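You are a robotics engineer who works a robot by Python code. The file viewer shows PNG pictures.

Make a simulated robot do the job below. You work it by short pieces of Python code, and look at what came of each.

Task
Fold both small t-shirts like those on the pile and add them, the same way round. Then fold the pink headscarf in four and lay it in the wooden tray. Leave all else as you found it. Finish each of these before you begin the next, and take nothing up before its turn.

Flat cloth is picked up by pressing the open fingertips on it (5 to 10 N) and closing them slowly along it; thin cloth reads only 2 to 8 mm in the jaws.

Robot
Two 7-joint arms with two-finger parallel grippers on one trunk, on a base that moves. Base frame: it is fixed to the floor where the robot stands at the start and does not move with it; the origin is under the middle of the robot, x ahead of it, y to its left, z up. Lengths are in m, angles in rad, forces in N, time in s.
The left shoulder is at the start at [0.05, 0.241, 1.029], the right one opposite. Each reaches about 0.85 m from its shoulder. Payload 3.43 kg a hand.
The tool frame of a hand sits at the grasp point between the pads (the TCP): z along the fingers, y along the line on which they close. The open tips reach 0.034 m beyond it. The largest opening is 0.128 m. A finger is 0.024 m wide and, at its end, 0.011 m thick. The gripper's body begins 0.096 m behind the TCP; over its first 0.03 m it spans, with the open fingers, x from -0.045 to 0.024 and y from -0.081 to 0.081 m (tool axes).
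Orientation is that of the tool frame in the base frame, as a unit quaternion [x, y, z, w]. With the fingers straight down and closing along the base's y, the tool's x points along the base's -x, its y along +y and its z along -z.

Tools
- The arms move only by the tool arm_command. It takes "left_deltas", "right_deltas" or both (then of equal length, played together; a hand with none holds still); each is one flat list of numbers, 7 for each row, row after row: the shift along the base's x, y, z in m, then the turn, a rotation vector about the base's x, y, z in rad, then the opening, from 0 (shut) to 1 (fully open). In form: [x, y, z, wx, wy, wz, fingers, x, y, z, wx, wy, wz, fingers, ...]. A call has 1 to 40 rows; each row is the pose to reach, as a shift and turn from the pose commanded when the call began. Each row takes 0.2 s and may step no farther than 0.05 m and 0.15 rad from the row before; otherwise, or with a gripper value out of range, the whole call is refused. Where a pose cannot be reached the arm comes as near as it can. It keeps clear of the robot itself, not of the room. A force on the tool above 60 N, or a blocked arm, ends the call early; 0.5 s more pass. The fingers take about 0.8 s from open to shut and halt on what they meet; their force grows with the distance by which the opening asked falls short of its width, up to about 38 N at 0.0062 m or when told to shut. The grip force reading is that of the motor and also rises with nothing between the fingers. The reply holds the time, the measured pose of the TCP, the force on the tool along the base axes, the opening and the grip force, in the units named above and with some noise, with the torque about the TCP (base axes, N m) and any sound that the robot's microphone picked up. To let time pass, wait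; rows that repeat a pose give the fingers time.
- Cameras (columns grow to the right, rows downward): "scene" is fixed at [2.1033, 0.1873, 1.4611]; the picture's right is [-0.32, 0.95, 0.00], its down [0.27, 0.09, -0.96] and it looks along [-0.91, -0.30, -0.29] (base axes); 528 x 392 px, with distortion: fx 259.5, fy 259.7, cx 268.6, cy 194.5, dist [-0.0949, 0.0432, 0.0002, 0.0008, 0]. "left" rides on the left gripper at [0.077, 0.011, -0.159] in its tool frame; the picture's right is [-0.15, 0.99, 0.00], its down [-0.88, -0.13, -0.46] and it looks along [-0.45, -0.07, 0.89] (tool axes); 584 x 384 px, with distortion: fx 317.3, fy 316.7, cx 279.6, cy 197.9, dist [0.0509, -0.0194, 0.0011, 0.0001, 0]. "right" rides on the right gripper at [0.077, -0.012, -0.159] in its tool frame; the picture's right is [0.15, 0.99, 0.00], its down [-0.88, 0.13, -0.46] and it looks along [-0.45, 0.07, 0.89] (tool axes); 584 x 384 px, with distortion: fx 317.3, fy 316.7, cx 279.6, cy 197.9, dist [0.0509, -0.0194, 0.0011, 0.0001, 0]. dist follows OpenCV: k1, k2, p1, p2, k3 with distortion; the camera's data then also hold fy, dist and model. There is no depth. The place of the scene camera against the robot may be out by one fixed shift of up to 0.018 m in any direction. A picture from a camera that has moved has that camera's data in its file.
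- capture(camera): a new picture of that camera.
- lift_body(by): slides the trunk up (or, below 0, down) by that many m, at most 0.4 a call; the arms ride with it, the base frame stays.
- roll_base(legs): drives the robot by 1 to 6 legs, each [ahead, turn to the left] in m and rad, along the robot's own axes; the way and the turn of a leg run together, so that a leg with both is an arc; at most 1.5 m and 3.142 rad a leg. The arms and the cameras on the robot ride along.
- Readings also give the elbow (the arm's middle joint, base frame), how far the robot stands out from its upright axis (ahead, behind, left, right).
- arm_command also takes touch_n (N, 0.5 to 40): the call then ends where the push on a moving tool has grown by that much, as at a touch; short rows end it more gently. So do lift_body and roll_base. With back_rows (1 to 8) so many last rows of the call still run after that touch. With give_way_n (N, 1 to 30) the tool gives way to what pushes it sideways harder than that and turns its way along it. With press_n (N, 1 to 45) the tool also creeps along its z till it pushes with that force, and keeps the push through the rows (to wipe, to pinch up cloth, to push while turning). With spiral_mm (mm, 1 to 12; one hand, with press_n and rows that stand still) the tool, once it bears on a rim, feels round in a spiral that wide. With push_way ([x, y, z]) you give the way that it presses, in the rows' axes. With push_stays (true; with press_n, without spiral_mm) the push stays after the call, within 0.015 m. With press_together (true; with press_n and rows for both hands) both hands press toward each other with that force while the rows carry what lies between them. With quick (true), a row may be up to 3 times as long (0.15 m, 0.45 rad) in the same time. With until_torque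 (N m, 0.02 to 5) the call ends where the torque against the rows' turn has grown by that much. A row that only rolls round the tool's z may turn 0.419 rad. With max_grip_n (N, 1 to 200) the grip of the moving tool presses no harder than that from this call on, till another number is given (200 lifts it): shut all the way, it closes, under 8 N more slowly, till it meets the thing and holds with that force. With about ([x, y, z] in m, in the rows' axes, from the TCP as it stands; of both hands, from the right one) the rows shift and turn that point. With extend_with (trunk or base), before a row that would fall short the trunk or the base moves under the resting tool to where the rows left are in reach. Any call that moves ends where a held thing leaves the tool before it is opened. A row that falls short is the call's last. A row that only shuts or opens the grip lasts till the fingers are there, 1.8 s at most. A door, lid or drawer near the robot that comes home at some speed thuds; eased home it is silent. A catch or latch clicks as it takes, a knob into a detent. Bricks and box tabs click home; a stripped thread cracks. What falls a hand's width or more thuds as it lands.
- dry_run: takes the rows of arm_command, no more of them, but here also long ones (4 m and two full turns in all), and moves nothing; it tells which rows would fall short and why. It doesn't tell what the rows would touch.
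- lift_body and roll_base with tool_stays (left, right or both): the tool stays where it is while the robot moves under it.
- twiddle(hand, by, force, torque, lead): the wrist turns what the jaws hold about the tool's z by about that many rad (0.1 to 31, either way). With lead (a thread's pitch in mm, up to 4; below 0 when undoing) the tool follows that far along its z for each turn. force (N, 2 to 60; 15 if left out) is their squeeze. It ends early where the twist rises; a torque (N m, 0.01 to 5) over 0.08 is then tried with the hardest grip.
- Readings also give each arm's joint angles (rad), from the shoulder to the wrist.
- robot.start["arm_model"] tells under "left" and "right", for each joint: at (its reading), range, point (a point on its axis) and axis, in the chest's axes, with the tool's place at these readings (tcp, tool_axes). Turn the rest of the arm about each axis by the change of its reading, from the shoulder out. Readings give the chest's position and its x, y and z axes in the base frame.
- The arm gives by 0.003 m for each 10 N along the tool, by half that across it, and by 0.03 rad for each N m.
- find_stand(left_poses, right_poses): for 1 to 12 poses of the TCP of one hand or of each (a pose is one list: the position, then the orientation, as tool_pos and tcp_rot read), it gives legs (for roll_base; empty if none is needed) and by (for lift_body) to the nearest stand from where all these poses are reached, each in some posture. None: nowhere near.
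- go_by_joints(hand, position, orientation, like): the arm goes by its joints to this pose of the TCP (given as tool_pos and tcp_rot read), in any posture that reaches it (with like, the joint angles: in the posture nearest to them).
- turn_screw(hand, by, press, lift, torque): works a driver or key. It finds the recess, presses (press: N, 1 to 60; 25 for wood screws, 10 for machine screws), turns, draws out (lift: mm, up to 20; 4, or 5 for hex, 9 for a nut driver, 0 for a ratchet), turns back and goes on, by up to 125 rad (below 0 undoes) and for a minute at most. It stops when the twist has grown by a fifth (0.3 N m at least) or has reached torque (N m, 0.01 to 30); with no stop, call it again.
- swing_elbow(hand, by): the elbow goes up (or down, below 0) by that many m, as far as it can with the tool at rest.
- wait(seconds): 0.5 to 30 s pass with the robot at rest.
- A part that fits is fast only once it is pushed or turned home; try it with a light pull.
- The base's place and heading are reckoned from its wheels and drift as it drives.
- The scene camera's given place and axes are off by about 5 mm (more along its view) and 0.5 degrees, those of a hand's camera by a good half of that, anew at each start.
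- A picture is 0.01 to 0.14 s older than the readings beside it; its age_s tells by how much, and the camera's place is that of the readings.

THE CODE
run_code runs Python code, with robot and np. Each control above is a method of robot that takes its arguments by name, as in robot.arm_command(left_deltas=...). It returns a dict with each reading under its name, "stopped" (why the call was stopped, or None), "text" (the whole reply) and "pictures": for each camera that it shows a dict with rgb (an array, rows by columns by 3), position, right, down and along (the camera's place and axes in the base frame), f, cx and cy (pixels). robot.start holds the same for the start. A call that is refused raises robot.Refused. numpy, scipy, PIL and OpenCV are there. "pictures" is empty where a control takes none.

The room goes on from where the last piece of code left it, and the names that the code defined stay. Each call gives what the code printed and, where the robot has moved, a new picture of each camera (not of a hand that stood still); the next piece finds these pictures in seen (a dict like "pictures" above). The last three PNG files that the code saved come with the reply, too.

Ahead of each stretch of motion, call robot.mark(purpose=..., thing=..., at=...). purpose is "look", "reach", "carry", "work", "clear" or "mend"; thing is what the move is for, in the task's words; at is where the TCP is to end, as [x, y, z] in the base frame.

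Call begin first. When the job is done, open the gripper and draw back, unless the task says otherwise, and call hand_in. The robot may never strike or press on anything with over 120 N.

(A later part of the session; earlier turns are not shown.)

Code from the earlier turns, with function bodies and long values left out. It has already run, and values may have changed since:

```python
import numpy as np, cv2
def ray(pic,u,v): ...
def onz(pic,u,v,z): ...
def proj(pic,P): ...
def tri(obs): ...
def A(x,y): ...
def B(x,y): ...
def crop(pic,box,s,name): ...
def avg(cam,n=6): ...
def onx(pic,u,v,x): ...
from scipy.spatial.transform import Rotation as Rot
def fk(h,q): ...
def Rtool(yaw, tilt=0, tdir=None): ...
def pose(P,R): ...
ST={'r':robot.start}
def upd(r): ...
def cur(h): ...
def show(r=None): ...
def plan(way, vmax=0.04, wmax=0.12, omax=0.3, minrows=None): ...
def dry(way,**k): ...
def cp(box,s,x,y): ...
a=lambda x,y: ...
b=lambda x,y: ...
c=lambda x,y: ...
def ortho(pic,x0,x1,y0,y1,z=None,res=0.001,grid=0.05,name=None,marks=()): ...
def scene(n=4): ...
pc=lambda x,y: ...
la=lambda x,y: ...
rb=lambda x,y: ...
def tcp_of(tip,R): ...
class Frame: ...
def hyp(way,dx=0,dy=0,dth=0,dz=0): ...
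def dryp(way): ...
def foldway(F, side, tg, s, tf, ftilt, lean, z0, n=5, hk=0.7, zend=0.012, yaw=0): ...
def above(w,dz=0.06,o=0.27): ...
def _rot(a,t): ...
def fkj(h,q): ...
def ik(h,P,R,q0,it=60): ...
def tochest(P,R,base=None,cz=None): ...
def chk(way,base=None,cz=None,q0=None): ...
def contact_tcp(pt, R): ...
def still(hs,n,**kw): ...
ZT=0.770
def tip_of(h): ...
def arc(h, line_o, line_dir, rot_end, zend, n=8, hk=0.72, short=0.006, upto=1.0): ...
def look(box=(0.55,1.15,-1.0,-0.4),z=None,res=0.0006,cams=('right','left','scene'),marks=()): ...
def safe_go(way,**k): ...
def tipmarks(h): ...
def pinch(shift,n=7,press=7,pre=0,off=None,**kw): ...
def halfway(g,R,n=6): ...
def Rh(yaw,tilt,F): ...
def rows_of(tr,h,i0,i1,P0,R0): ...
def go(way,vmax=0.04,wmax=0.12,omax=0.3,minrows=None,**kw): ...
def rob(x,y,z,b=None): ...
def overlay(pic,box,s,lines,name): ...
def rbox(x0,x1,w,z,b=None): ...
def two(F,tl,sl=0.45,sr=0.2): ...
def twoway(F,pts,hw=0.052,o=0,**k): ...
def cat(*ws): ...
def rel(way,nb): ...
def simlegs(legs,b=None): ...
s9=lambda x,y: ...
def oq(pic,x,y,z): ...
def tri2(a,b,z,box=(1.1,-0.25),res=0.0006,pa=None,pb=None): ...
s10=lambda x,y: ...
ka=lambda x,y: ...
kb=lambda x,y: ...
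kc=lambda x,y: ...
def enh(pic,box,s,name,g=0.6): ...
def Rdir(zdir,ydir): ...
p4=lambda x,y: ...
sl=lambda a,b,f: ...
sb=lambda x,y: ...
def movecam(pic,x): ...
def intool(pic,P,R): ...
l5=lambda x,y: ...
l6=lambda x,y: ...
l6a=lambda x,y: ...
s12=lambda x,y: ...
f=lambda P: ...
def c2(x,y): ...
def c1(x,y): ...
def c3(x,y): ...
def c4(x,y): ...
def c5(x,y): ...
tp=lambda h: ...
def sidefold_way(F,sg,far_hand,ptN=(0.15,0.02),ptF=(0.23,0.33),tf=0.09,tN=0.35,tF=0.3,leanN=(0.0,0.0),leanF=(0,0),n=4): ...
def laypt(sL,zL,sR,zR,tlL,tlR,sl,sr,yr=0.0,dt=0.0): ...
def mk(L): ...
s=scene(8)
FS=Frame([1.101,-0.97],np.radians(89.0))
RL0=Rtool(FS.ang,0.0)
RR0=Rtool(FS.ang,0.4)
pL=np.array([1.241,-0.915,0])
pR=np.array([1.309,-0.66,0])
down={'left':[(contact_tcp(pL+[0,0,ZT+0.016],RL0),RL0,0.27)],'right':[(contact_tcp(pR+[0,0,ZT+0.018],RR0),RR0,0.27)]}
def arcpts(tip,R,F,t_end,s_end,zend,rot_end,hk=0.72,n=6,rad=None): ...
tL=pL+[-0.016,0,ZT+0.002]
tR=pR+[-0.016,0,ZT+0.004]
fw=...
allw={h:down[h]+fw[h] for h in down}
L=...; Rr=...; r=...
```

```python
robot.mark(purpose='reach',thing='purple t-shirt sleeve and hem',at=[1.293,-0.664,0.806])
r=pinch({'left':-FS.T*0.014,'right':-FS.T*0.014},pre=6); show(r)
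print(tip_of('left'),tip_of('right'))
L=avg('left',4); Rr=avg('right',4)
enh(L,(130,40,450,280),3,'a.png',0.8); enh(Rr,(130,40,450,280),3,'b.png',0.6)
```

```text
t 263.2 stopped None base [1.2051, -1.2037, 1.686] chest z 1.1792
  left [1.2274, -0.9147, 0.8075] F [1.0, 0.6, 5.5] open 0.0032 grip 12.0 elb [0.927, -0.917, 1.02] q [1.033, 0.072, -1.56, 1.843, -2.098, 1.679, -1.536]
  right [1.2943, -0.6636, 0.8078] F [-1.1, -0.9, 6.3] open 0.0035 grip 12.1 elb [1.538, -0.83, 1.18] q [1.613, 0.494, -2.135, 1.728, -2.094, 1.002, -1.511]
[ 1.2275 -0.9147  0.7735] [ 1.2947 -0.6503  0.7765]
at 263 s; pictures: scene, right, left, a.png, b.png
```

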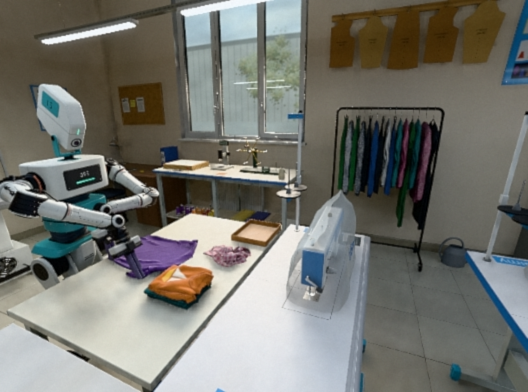

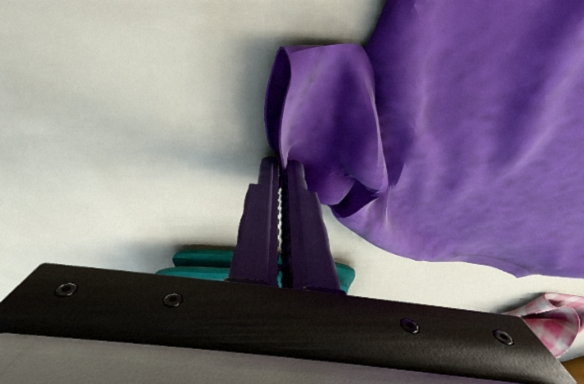

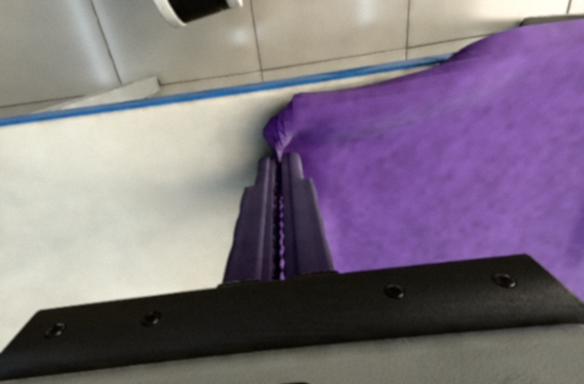

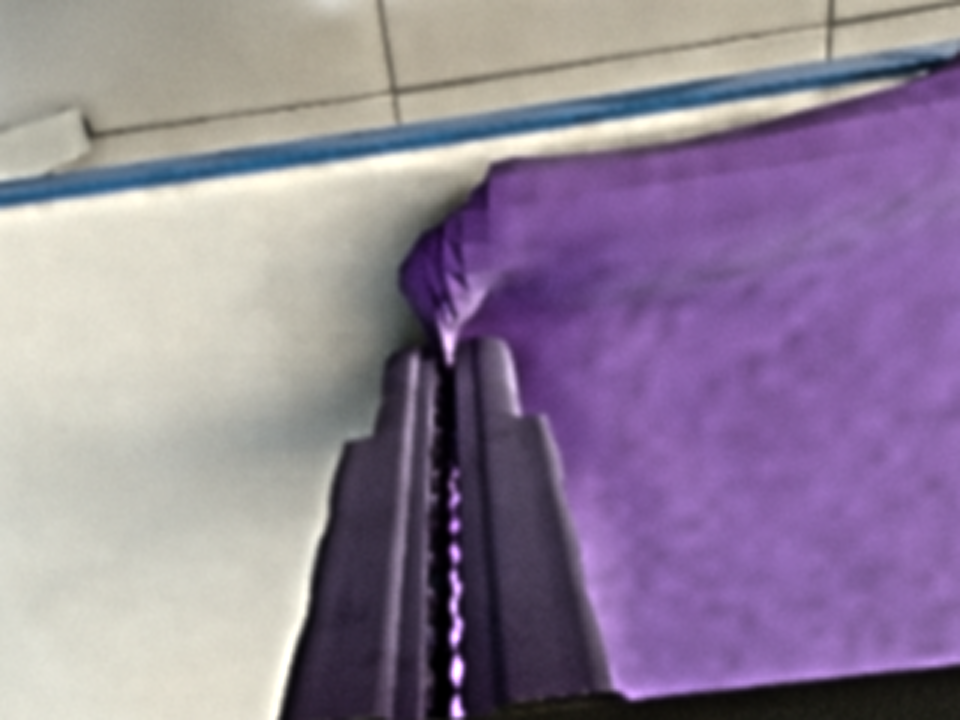

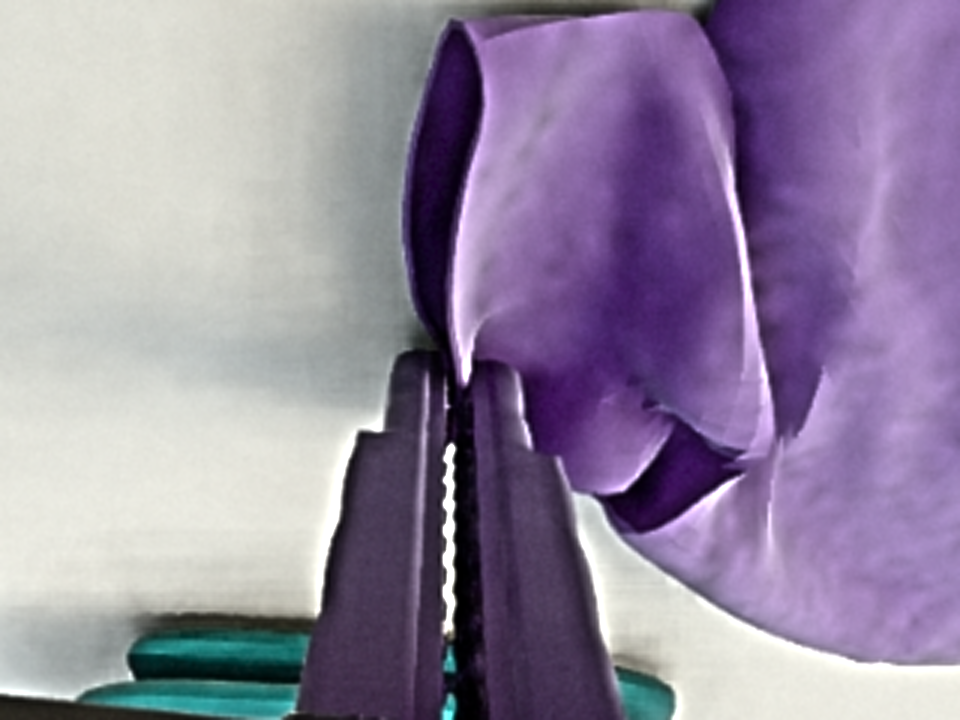

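```python
tL=tip_of('left'); tR=tip_of('right'); print(FS.inv(tL),FS.inv(tR))
fw={'left':arcpts(tL,cur('left')[1],FS,0.048,0.057,ZT+0.020,-FS.S*0.6,hk=1.1),'right':arcpts(tR,cur('right')[1],FS,-0.03,0.325,ZT+0.028,FS.S*0.0,hk=0.9)}
robot.mark(purpose='work',thing='purple t-shirt',at=[float(x) for x in fw['right'][-1][0]])
r=safe_go(fw,vmax=0.025); show(r)
pics=look((0.85,1.4,-1.02,-0.5),z=0.78,res=0.0006)
```

```text
[0.1255 0.0575] [0.1881 0.3231]
13 rows: every row is in reach
t 266.3 stopped None base [1.2051, -1.2037, 1.686] chest z 1.1792
  left [1.1298, -0.9134, 0.8153] F [1.8, 2.0, 0.8] open 0.0028 grip 11.2 elb [0.729, -1.046, 1.023] q [0.78, 0.826, -1.323, 2.169, -1.922, 1.03, -2.075]
  right [1.0761, -0.6589, 0.8254] F [-3.3, 0.0, 0.3] open 0.0035 grip 12.5 elb [1.341, -0.831, 1.154] q [1.515, -0.148, -1.988, 1.096, -1.857, 1.14, -1.6]
at 266 s; pictures: scene, right, left, a.png, b.png, c.png
```

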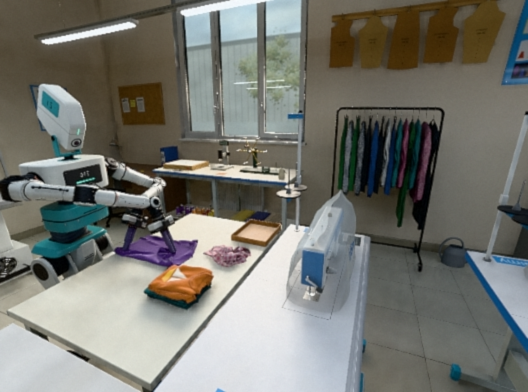

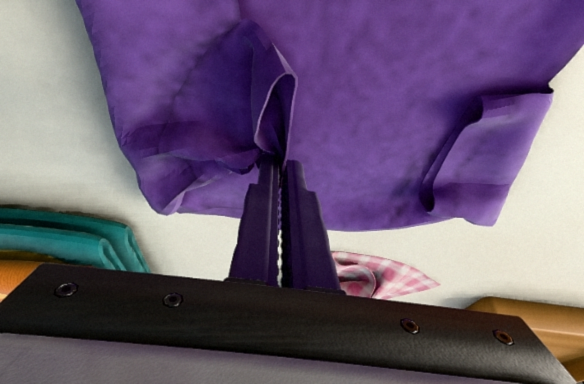

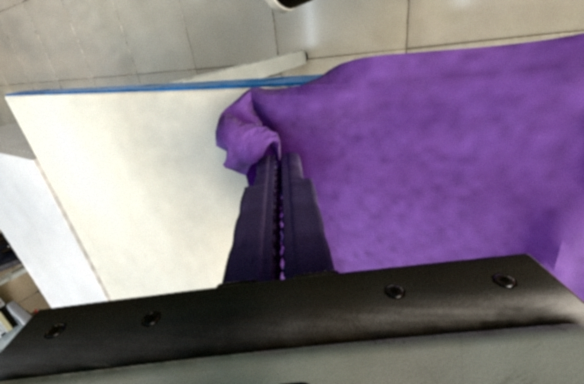

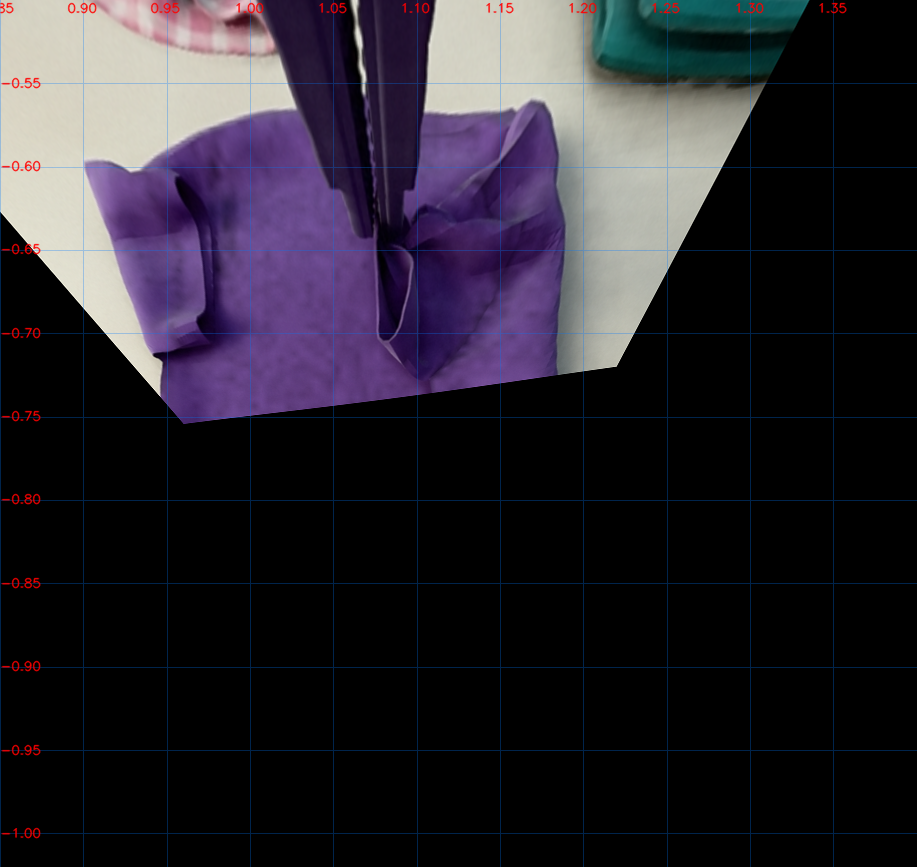

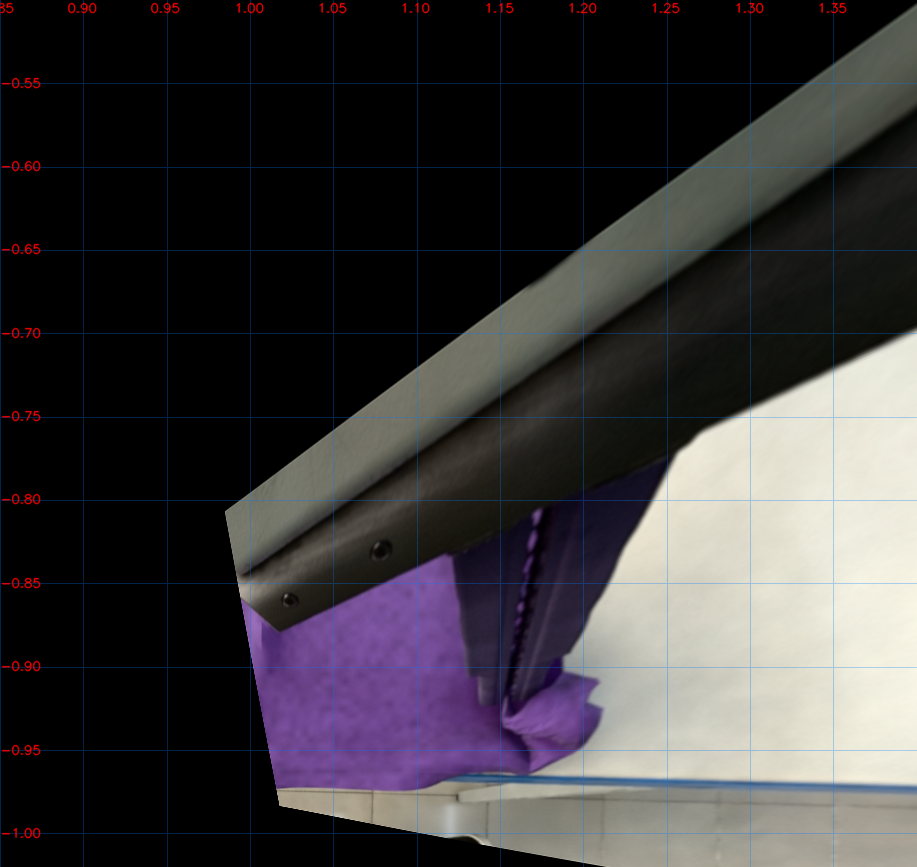

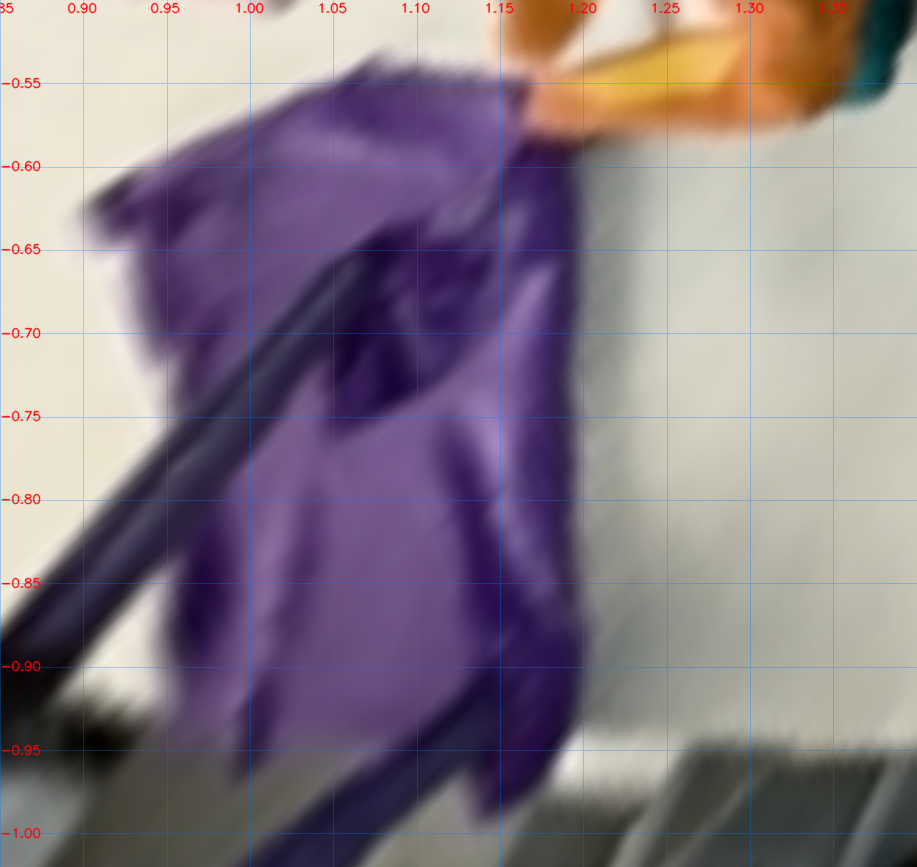

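```python
L=avg('left',8); Rr=avg('right',6); s=scene(8)
enh(L,(190,50,370,210),6,'a.png',0.8)
enh(Rr,(90,0,400,240),3.4,'b.png',0.6)
enh(s,(100,220,210,285),9,'c.png',0.5)
```

```text
at 266 s; pictures: a.png, b.png, c.png
```

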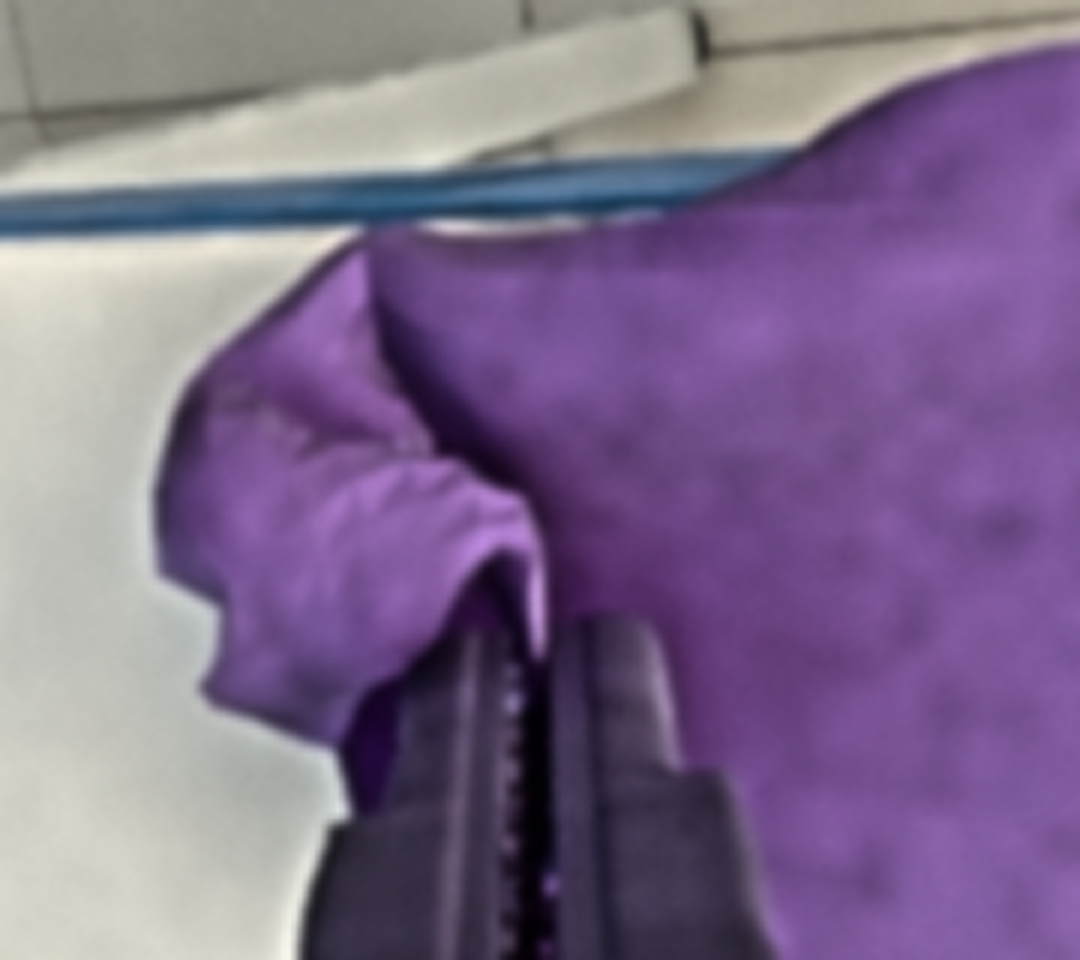

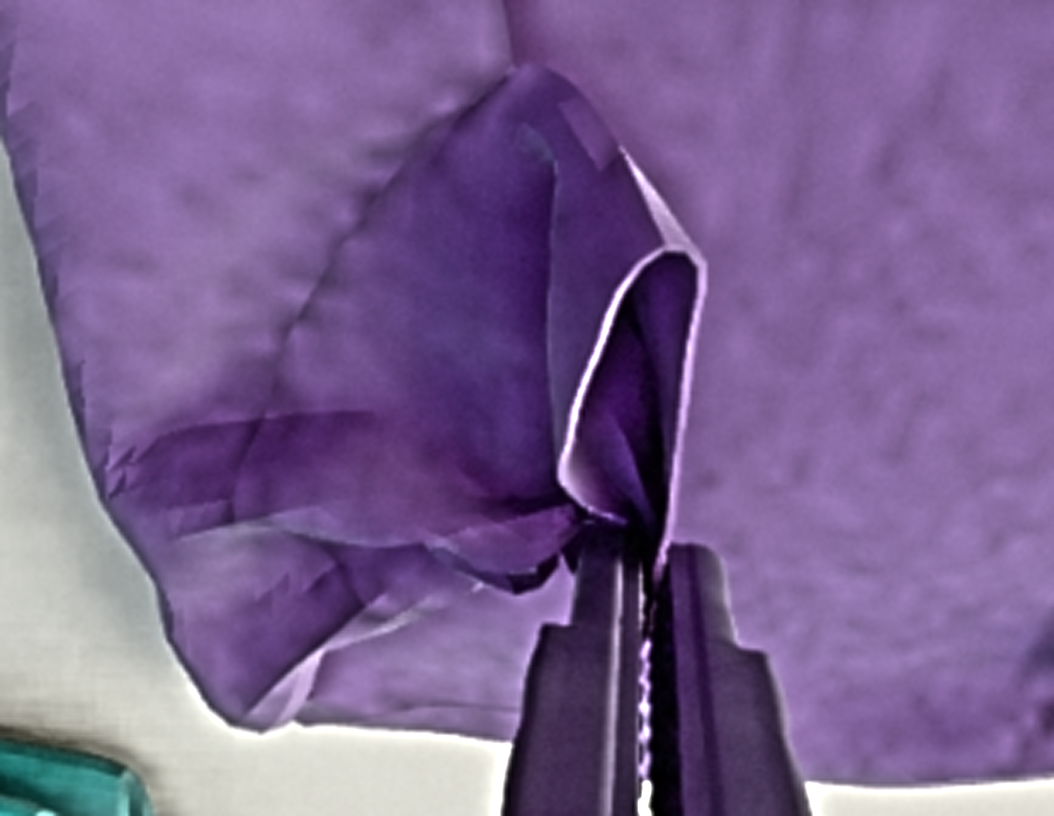

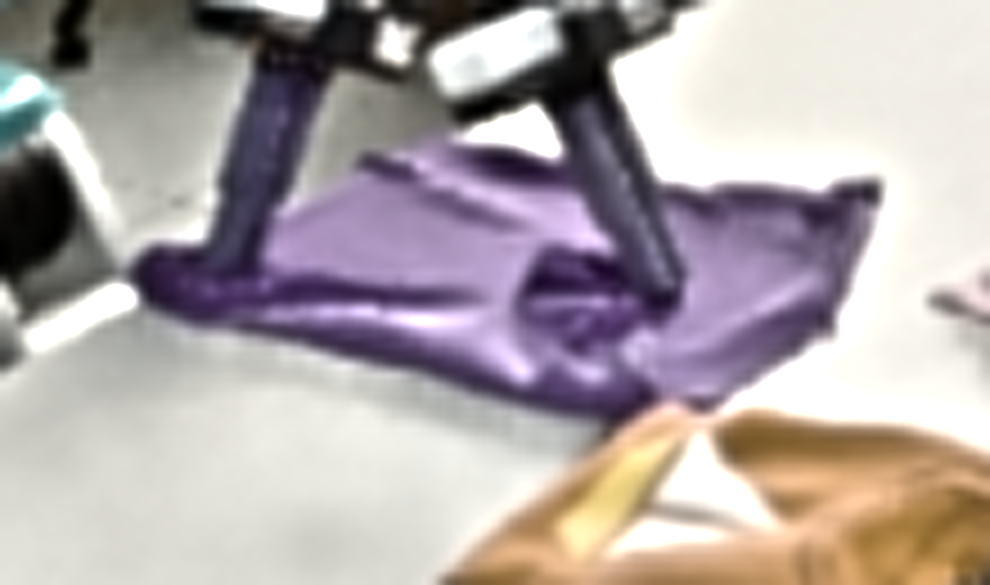

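```python
tL=tip_of('left'); tR=tip_of('right'); RL=cur('left')[1]; RR=cur('right')[1]
def W(tip,R,o): return (tcp_of(tip,R),R,o)
RL1=Rot.from_rotvec(FS.S*0.1)*RL; RL2=Rot.from_rotvec(FS.S*0.45)*RL
RR1=Rot.from_rotvec(FS.S*0.1)*RR; RR2=Rot.from_rotvec(FS.S*0.45)*RR
RLf=Rtool(FS.ang,0.4); RRn=Rot.from_rotvec(FS.S*0.25)*Rtool(FS.ang,0.0)
RLm=Rtool(FS.ang,0.15); RRm=Rot.from_rotvec(FS.S*0.4)*Rtool(FS.ang,0.2)
way={'left':[W(tL+[-0.004,-0.002,0.002],RL1,0.14),W(tL+[-0.04,-0.035,0.014],RL2,0.18),W([0.97,-0.87,0.875],RLm,0.26),W([0.925,-0.665,0.87],RLf,0.27),W([0.925,-0.665,0.87],RLf,0.27)],
     'right':[W(tR+[-0.006,0,0.0],RR1,0.14),W(tR+[-0.05,0,0.010],RR2,0.18),W([1.06,-0.72,0.875],RRm,0.26),W([1.04,-0.87,0.885],RRn,0.27),W([0.97,-0.93,0.87],RRn,0.27)]}
_=chk(way)
r=dry(way,vmax=[0.02,0.018,0.04,0.04,0.04],minrows=[3,0,0,0,0])
```

```text
0  l e=0.000 mg=0.32(j4) q=[ 0.8  0.8 -1.3  2.2 -2.   1.2 -2. ] r e=0.000 mg=0.33(j2) q=[ 1.5 -0.1 -1.9  1.2 -1.9  1.1 -1.6] d=0.180
1  l e=0.000 mg=0.19(j4) q=[ 1.   0.6 -1.4  2.3 -2.1  1.6 -1.6] r e=0.000 mg=0.47(j2) q=[ 1.4  0.1 -1.9  1.3 -2.1  0.8 -1.4] d=0.205
2  l e=0.000 mg=0.17(j4) q=[ 1.2  1.  -1.3  2.3 -1.9  1.6 -2. ] r e=0.000 mg=0.62(j2) q=[ 1.6  0.2 -1.8  1.6 -1.8  1.  -1.5] d=0.180
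3  l e=0.000 mg=0.65(j6) q=[ 1.2  0.8 -1.3  1.8 -2.1  1.4 -2.4] r e=0.000 mg=0.45(j2) q=[ 1.6  0.  -1.7  1.8 -1.6  1.2 -1.3] d=0.199
4  l e=0.000 mg=0.65(j6) q=[ 1.2  0.8 -1.3  1.8 -2.1  1.4 -2.4] r e=0.000 mg=0.19(j2) q=[ 1.5 -0.2 -1.7  1.6 -1.7  1.2 -1.2] d=0.186
20 rows: every row is in reach
at 266 s; pictures: scene
```

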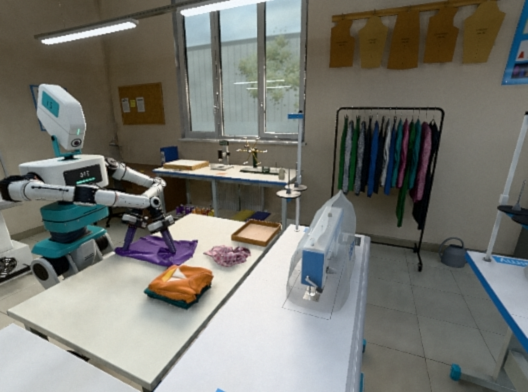

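```python
way={'left':[W(tL+[-0.004,-0.002,0.002],RL1,0.14),W(tL+[-0.04,-0.035,0.014],RL2,0.18),W([0.94,-0.86,0.875],RLm,0.26),W([0.91,-0.69,0.875],RLf,0.27),W([0.935,-0.665,0.865],RLf,0.27)],
     'right':[W(tR+[-0.006,0,0.0],RR1,0.14),W(tR+[-0.05,0,0.010],RR2,0.18),W([1.07,-0.71,0.875],RRm,0.26),W([1.07,-0.87,0.885],RRn,0.27),W([0.975,-0.93,0.865],RRn,0.27)]}
robot.mark(purpose='clear',thing='purple t-shirt',at=[float(x) for x in way['left'][1][0]])
r=safe_go({h:way[h][:2] for h in way},vmax=[0.02,0.018],minrows=[3,0])
robot.mark(purpose='reach',thing='purple t-shirt sleeve and hem',at=[float(x) for x in way['left'][-1][0]])
r=safe_go({h:way[h][2:] for h in way}); show(r)
pics=look((0.8,1.35,-1.02,-0.5),z=0.778,res=0.0006)
```

```text
6 rows: every row is in reach
13 rows: every row is in reach
t 271.6 stopped None base [1.2051, -1.2037, 1.686] chest z 1.1787
  left [0.9349, -0.6777, 0.8964] F [0.9, 1.3, 0.9] open 0.0339 grip 0.1 elb [0.729, -0.992, 1.095] q [1.175, 0.794, -1.257, 1.77, -2.117, 1.36, -2.334]
  right [0.984, -0.9302, 0.8973] F [-0.2, -0.8, 0.6] open 0.0325 grip 0.2 elb [1.319, -0.839, 1.196] q [1.644, -0.22, -1.791, 1.641, -1.627, 1.107, -1.121]
at 272 s; pictures: scene, right, left, a.png, b.png, c.png
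```

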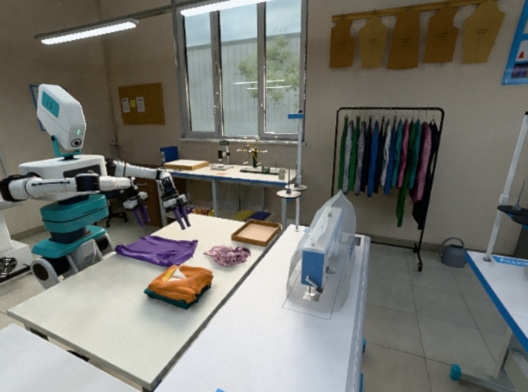

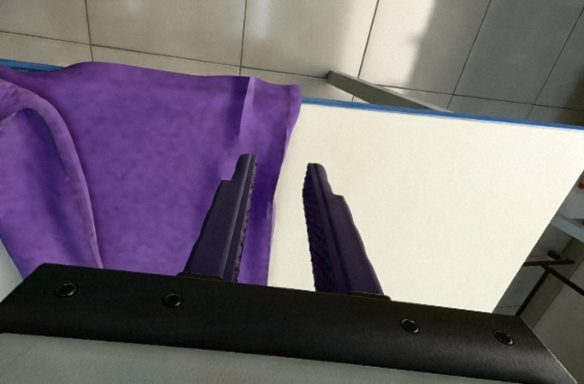

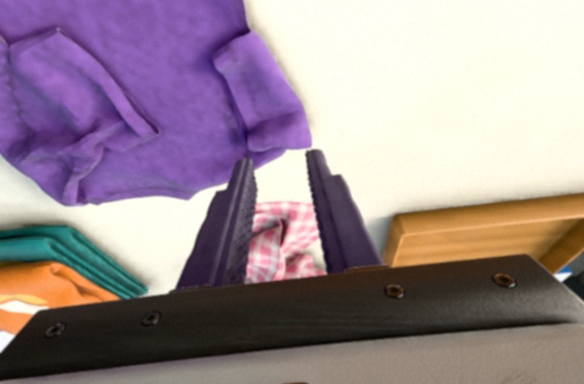

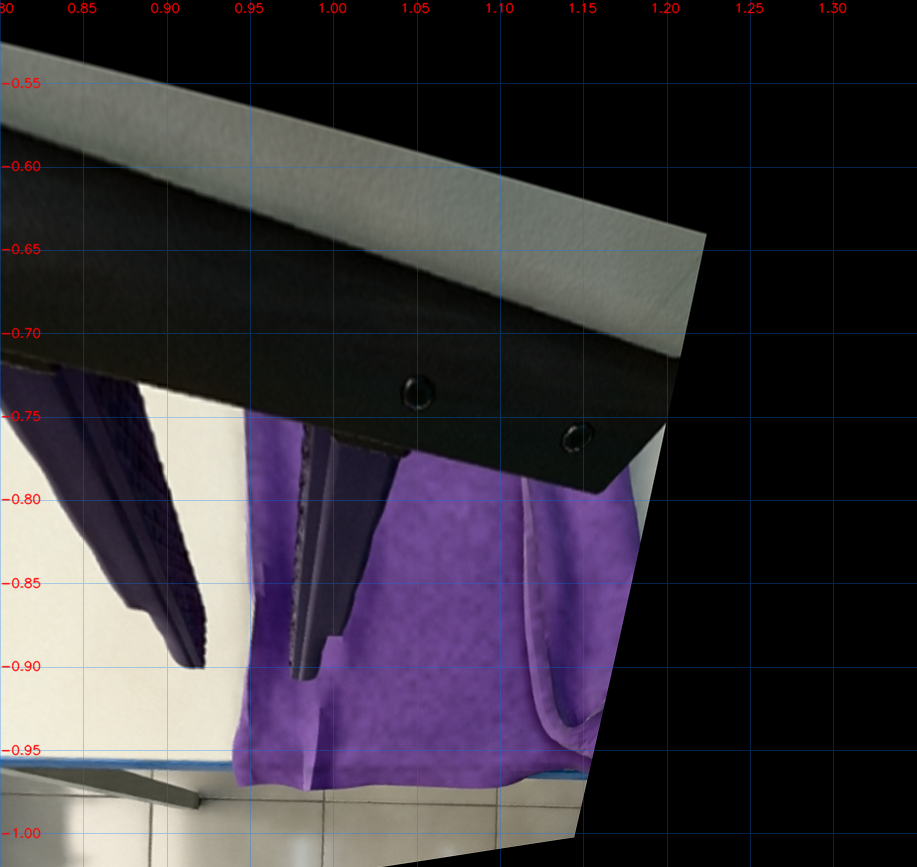

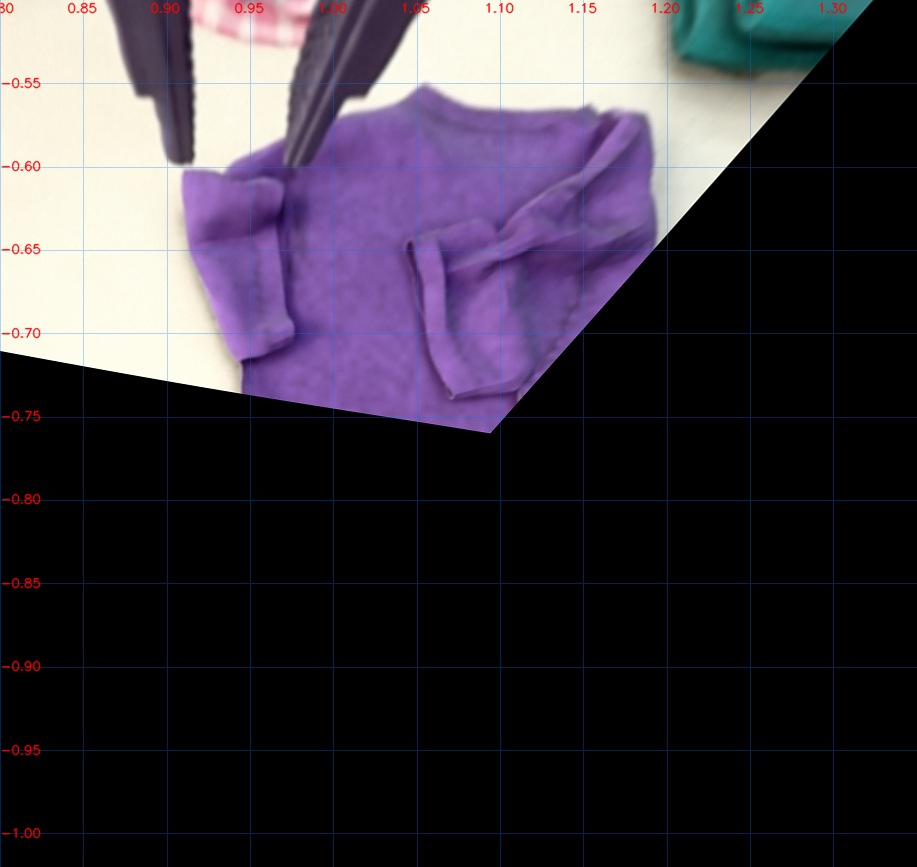

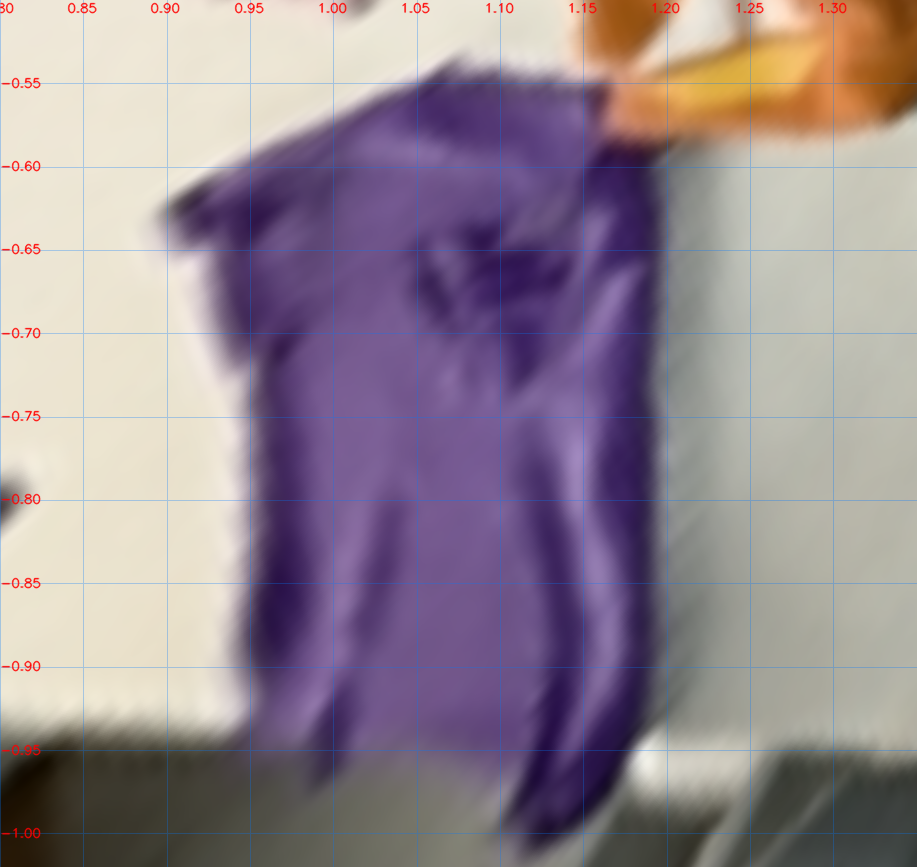

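```python
Rprev=Rr; L=avg('left',8); Rr=avg('right',6)
enh(L,(190,10,330,190),5.5,'a.png',0.9)
enh(Rprev,(400,70,570,240),5.5,'b.png',0.6)
enh(Rr,(0,30,200,260),4,'c.png',0.6)
```

```text
at 272 s; pictures: a.png, b.png, c.png
```

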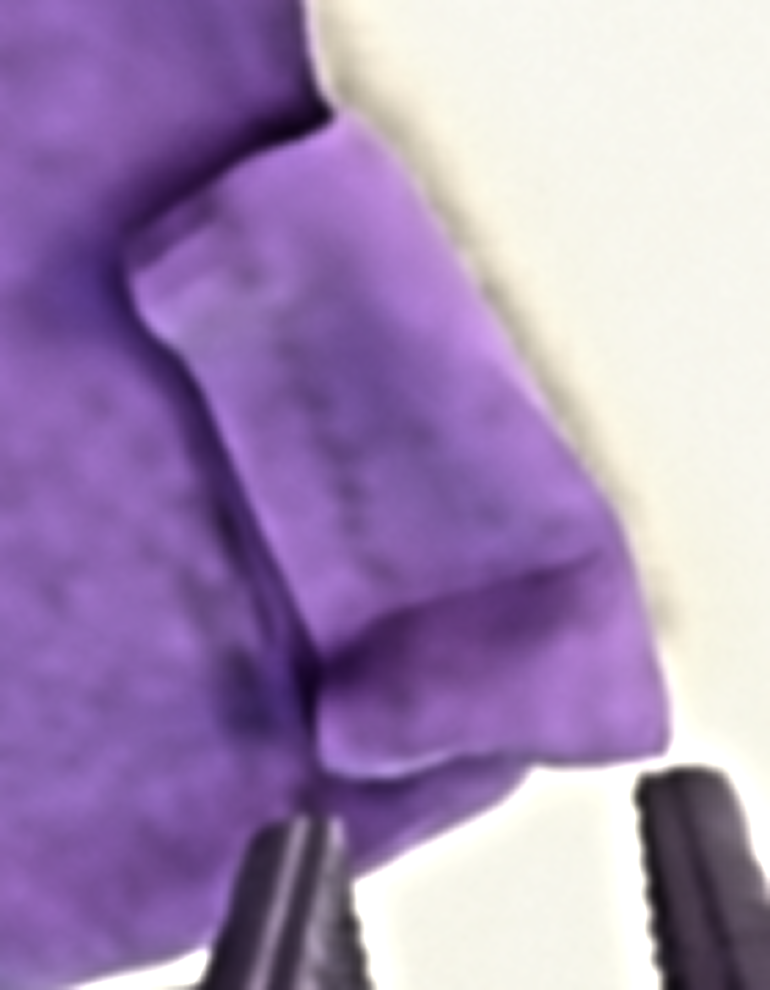

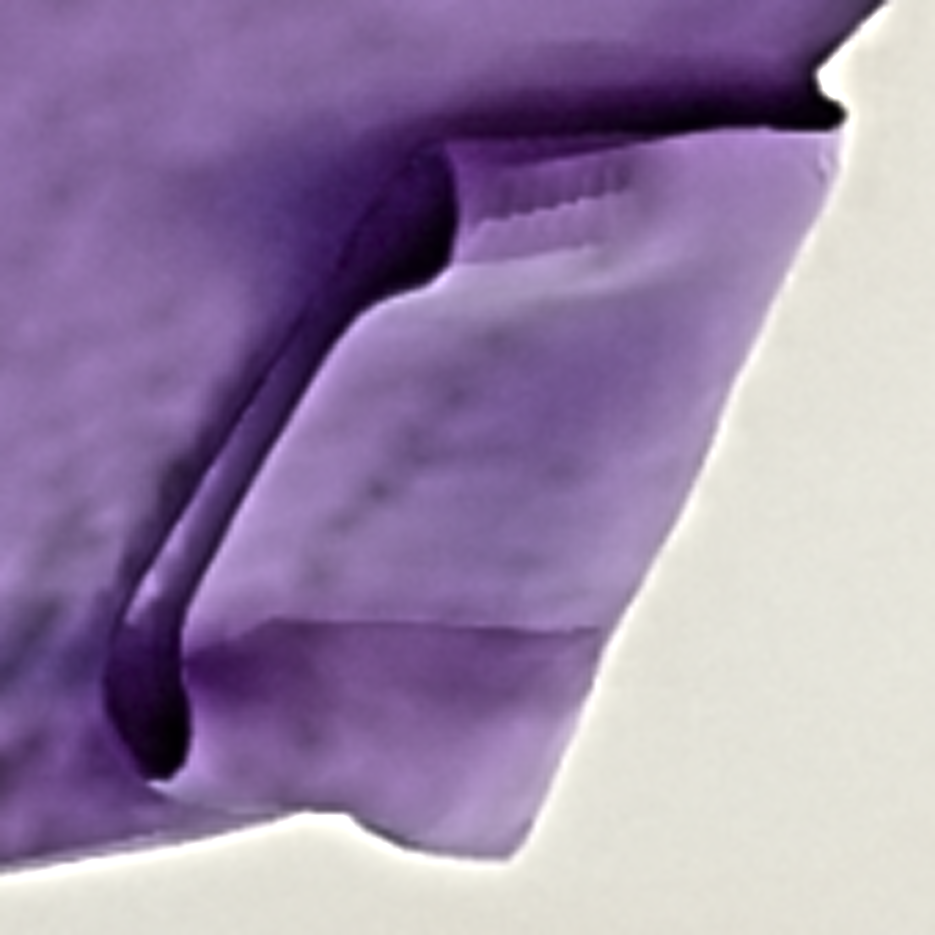

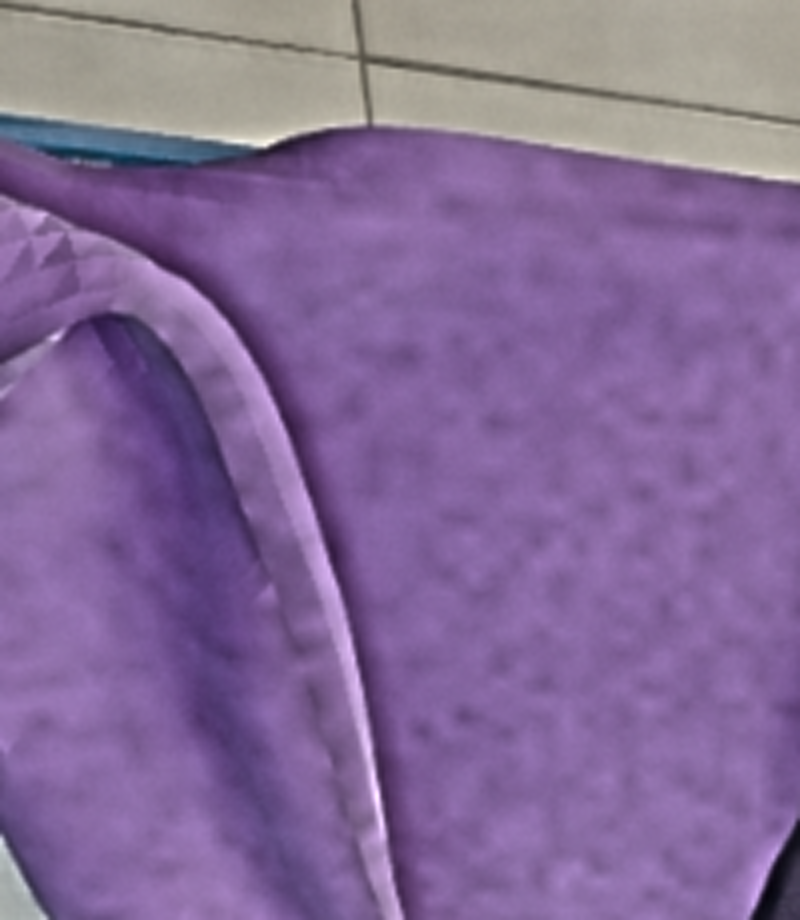

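```python
cl=lambda x,y:(190+x/5.5,10+y/5.5); cr=lambda x,y:(400+x/5.5,70+y/5.5)
for nm,a,b in [('cuff near top',(135,285),(455,262)),('cuff near',(125,250),(445,143)),('cuff kink',(185,355),(365,310)),('cuff valley',(322,665),(183,645)),('cuff far top',(322,750),(185,760)),('fold far',(668,752),(512,860)),('fold valley',(610,530),(608,628)),('armpit',(345,118),(842,128)),('shoulder x',(530,770),(335,815))]:
    p,e=tri([(L,*cl(*a)),(Rprev,*cr(*b))]); print(nm,p.round(4),np.round(e,1).tolist())
```

```text
cuff near top [ 0.9732 -0.7016  0.7894] [[0.5, 4.3], [2.7, -5.3]]
cuff near [ 0.9746 -0.7052  0.7799] [[-0.1, -0.2], [-0.1, 0.2]]
cuff kink [ 0.9715 -0.6875  0.7798] [[0.2, 2.4], [1.3, -2.9]]
cuff valley [ 0.9647 -0.6327  0.7796] [[-0.0, 0.5], [0.2, -0.6]]
cuff far top [ 0.9657 -0.6274  0.7949] [[-0.0, 0.7], [0.3, -0.8]]
fold far [ 0.9101 -0.6103  0.7896] [[-0.1, 1.5], [0.8, -1.7]]
fold valley [ 0.9153 -0.6459  0.7779] [[-0.1, 3.1], [1.8, -3.5]]
armpit [ 0.9422 -0.7151  0.7821] [[0.3, 3.3], [2.4, -4.0]]
shoulder x [ 0.9335 -0.6092  0.786 ] [[-0.0, 0.2], [0.1, -0.3]]
at 272 s; pictures: none, as the robot has not moved
```

```python
RL0=Rtool(FS.ang+0.15,0.4); RR0=Rtool(FS.ang,0.0)
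pL=np.array([0.928,-0.640,0]); pR=np.array([0.958,-0.938,0])
print(FS.inv(pL),FS.inv(pR))
down={'left':[(contact_tcp(pL+[0,0,ZT+0.016],RL0),RL0,0.29)],'right':[(contact_tcp(pR+[0,0,ZT+0.014],RR0),RR0,0.27)]}
tL=pL+[0.016,0,ZT+0.004]; tR=pR+[0.016,0,ZT+0.002]
fw={'left':arcpts(tL,RL0,FS,-0.02,0.33,ZT+0.03,FS.S*0.2,hk=0.9),'right':arcpts(tR,RR0,FS,-0.045,0.035,ZT+0.02,FS.S*0.6,hk=1.1)}
allw={h:down[h]+fw[h] for h in down}
_=chk(allw); r=dry(allw)
```

```text
[-0.1787  0.3269] [-0.1435  0.0295]
0  l e=0.000 mg=0.61(j5) q=[ 1.1  0.7 -1.3  1.5 -2.3  1.2 -2.2] r e=0.051 mg=0.00(j2) q=[ 1.2 -0.4 -1.6  1.2 -1.9  1.5 -1.4] d=0.133
1  l e=0.000 mg=0.58(j5) q=[ 1.1  0.6 -1.3  1.6 -2.3  1.4 -2.2] r e=0.000 mg=0.11(j2) q=[ 1.2 -0.3 -1.6  1.4 -2.   1.5 -1.3] d=0.156
2  l e=0.000 mg=0.55(j6) q=[ 1.2  0.5 -1.3  1.6 -2.3  1.5 -2.1] r e=0.000 mg=0.24(j2) q=[ 1.2 -0.2 -1.6  1.6 -2.   1.5 -1.2] d=0.170
3  l e=0.000 mg=0.46(j6) q=[ 1.2  0.4 -1.3  1.6 -2.3  1.5 -2. ] r e=0.000 mg=0.38(j2) q=[ 1.1 -0.  -1.5  1.8 -2.1  1.4 -1.2] d=0.178
4  l e=0.000 mg=0.42(j6) q=[ 1.2  0.3 -1.4  1.5 -2.3  1.6 -2. ] r e=0.000 mg=0.53(j2) q=[ 1.1  0.1 -1.6  2.  -2.2  1.3 -1.2] d=0.184
5  l e=0.000 mg=0.42(j6) q=[ 1.2  0.2 -1.4  1.5 -2.4  1.6 -2. ] r e=0.000 mg=0.45(j4) q=[ 1.   0.3 -1.6  2.1 -2.3  1.2 -1.2] d=0.189
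6  l e=0.000 mg=0.43(j5) q=[ 1.2  0.2 -1.5  1.4 -2.4  1.6 -2. ] r e=0.000 mg=0.42(j4) q=[ 1.   0.4 -1.6  2.1 -2.4  1.1 -1.2] d=0.195
11 rows: right hand would fall short: row 1, 2, 3, 4 (row 1: the arm would meet the robot's body; short by 0.012 m and 0.017 rad; another posture of the arm reaches the last pose; with extend_with the robot looks for a place from which the rows are in reach)
at 272 s; pictures: scene
```

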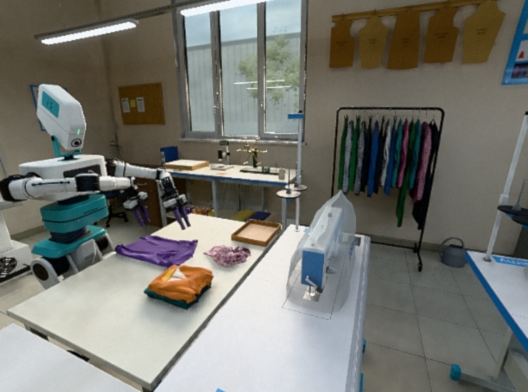

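```python
b=np.array(ST['r']['robot x, y, heading'])
for dth in (0.15,0.22):
    nb=b+[0,0,dth]; print(dth); _=chk(allw,nb); r=dry(rel(allw,nb))
```

```text
0.15
0  l e=0.000 mg=0.61(j5) q=[ 1.1  0.4 -1.3  1.3 -2.2  1.2 -2.3] r e=0.000 mg=0.09(j2) q=[ 1.3 -0.3 -1.7  1.3 -1.8  1.4 -1.2] d=0.121
1  l e=0.000 mg=0.58(j5) q=[ 1.2  0.4 -1.4  1.4 -2.3  1.3 -2.3] r e=0.000 mg=0.25(j2) q=[ 1.3 -0.1 -1.7  1.6 -1.9  1.4 -1.1] d=0.143
2  l e=0.000 mg=0.58(j5) q=[ 1.2  0.3 -1.4  1.4 -2.3  1.4 -2.2] r e=0.000 mg=0.38(j2) q=[ 1.3 -0.  -1.6  1.8 -2.   1.4 -1. ] d=0.157
3  l e=0.000 mg=0.51(j6) q=[ 1.2  0.2 -1.4  1.4 -2.3  1.5 -2.1] r e=0.000 mg=0.52(j2) q=[ 1.3  0.1 -1.6  1.9 -2.   1.3 -1. ] d=0.168
4  l e=0.000 mg=0.48(j6) q=[ 1.2  0.1 -1.4  1.3 -2.3  1.5 -2.1] r e=0.000 mg=0.42(j4) q=[ 1.2  0.3 -1.7  2.1 -2.2  1.2 -1. ] d=0.174
5  l e=0.000 mg=0.42(j2) q=[ 1.2  0.  -1.5  1.3 -2.4  1.5 -2.1] r e=0.000 mg=0.33(j4) q=[ 1.2  0.4 -1.7  2.2 -2.3  1.1 -1. ] d=0.179
6  l e=0.000 mg=0.36(j2) q=[ 1.2 -0.  -1.5  1.2 -2.4  1.5 -2.1] r e=0.000 mg=0.32(j4) q=[ 1.1  0.5 -1.8  2.2 -2.5  1.  -1. ] d=0.186
13 rows: every row is in reach
0.22
0  l e=0.000 mg=0.61(j7) q=[ 1.2  0.3 -1.4  1.2 -2.2  1.2 -2.4] r e=0.000 mg=0.16(j2) q=[ 1.3 -0.2 -1.8  1.4 -1.8  1.4 -1.1] d=0.112
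1  l e=0.000 mg=0.59(j5) q=[ 1.2  0.3 -1.4  1.3 -2.3  1.3 -2.3] r e=0.000 mg=0.32(j2) q=[ 1.4 -0.1 -1.7  1.6 -1.8  1.4 -1. ] d=0.136
2  l e=0.000 mg=0.58(j5) q=[ 1.2  0.2 -1.4  1.3 -2.3  1.4 -2.3] r e=0.000 mg=0.44(j2) q=[ 1.4  0.  -1.7  1.8 -1.9  1.3 -1. ] d=0.151
3  l e=0.000 mg=0.52(j2) q=[ 1.3  0.1 -1.4  1.3 -2.3  1.5 -2.2] r e=0.000 mg=0.51(j4) q=[ 1.4  0.2 -1.7  2.  -2.   1.2 -0.9] d=0.161
4  l e=0.000 mg=0.41(j2) q=[ 1.3  0.  -1.4  1.3 -2.3  1.5 -2.1] r e=0.000 mg=0.37(j4) q=[ 1.3  0.3 -1.8  2.1 -2.2  1.2 -0.9] d=0.169
5  l e=0.000 mg=0.32(j2) q=[ 1.2 -0.1 -1.5  1.2 -2.4  1.5 -2.1] r e=0.000 mg=0.28(j4) q=[ 1.3  0.4 -1.8  2.2 -2.3  1.1 -0.8] d=0.175
6  l e=0.000 mg=0.26(j2) q=[ 1.2 -0.1 -1.5  1.1 -2.4  1.4 -2.1] r e=0.000 mg=0.27(j4) q=[ 1.2  0.5 -1.8  2.2 -2.5  1.  -0.8] d=0.182
14 rows: every row is in reach
at 272 s; pictures: scene
```

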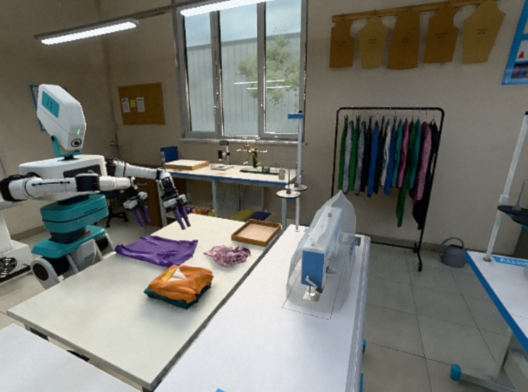

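```python
robot.mark(purpose='reach',thing='purple t-shirt sleeve and hem',at=[float(x) for x in down['right'][0][0]])
r=upd(robot.roll_base(legs=[[0.0,0.16]],tool_stays='both')); show(r)
down={'left':[(contact_tcp(pL+[0,0,ZT+0.026],RL0),RL0,0.29)],'right':[(contact_tcp(pR+[0,0,ZT+0.024],RR0),RR0,0.27)]}
r=safe_go(down,vmax=0.03); show(r)
pics=look((0.82,1.22,-1.02,-0.52),z=0.778,res=0.0005,cams=('right','left'))
```

```text
t 274.0 stopped None base [1.2061, -1.2037, 1.845] chest z 1.1785
  left [0.935, -0.6774, 0.8961] F [1.8, 0.3, 1.0] open 0.0339 grip 0.0 elb [0.751, -1.008, 1.091] q [1.229, 0.543, -1.299, 1.59, -2.124, 1.354, -2.421]
  right [0.9835, -0.9296, 0.8974] F [-1.7, -2.1, -1.4] open 0.0325 grip 0.0 elb [1.303, -0.804, 1.208] q [1.684, -0.065, -1.829, 1.775, -1.662, 1.075, -0.977]
3 rows: every row is in reach
t 275.6 stopped None base [1.206, -1.2037, 1.845] chest z 1.1789
  left [0.9285, -0.6455, 0.8314] F [0.8, 0.9, 1.2] open 0.0367 grip 0.2 elb [0.782, -0.992, 1.066] q [1.157, 0.422, -1.342, 1.349, -2.227, 1.244, -2.349]
  right [0.9582, -0.9378, 0.8285] F [-1.6, -0.5, -2.9] open 0.0325 grip 0.1 elb [1.245, -0.851, 1.092] q [1.272, -0.291, -1.667, 1.335, -1.843, 1.497, -1.196]
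at 276 s; pictures: scene, right, left, a.png, b.png
```

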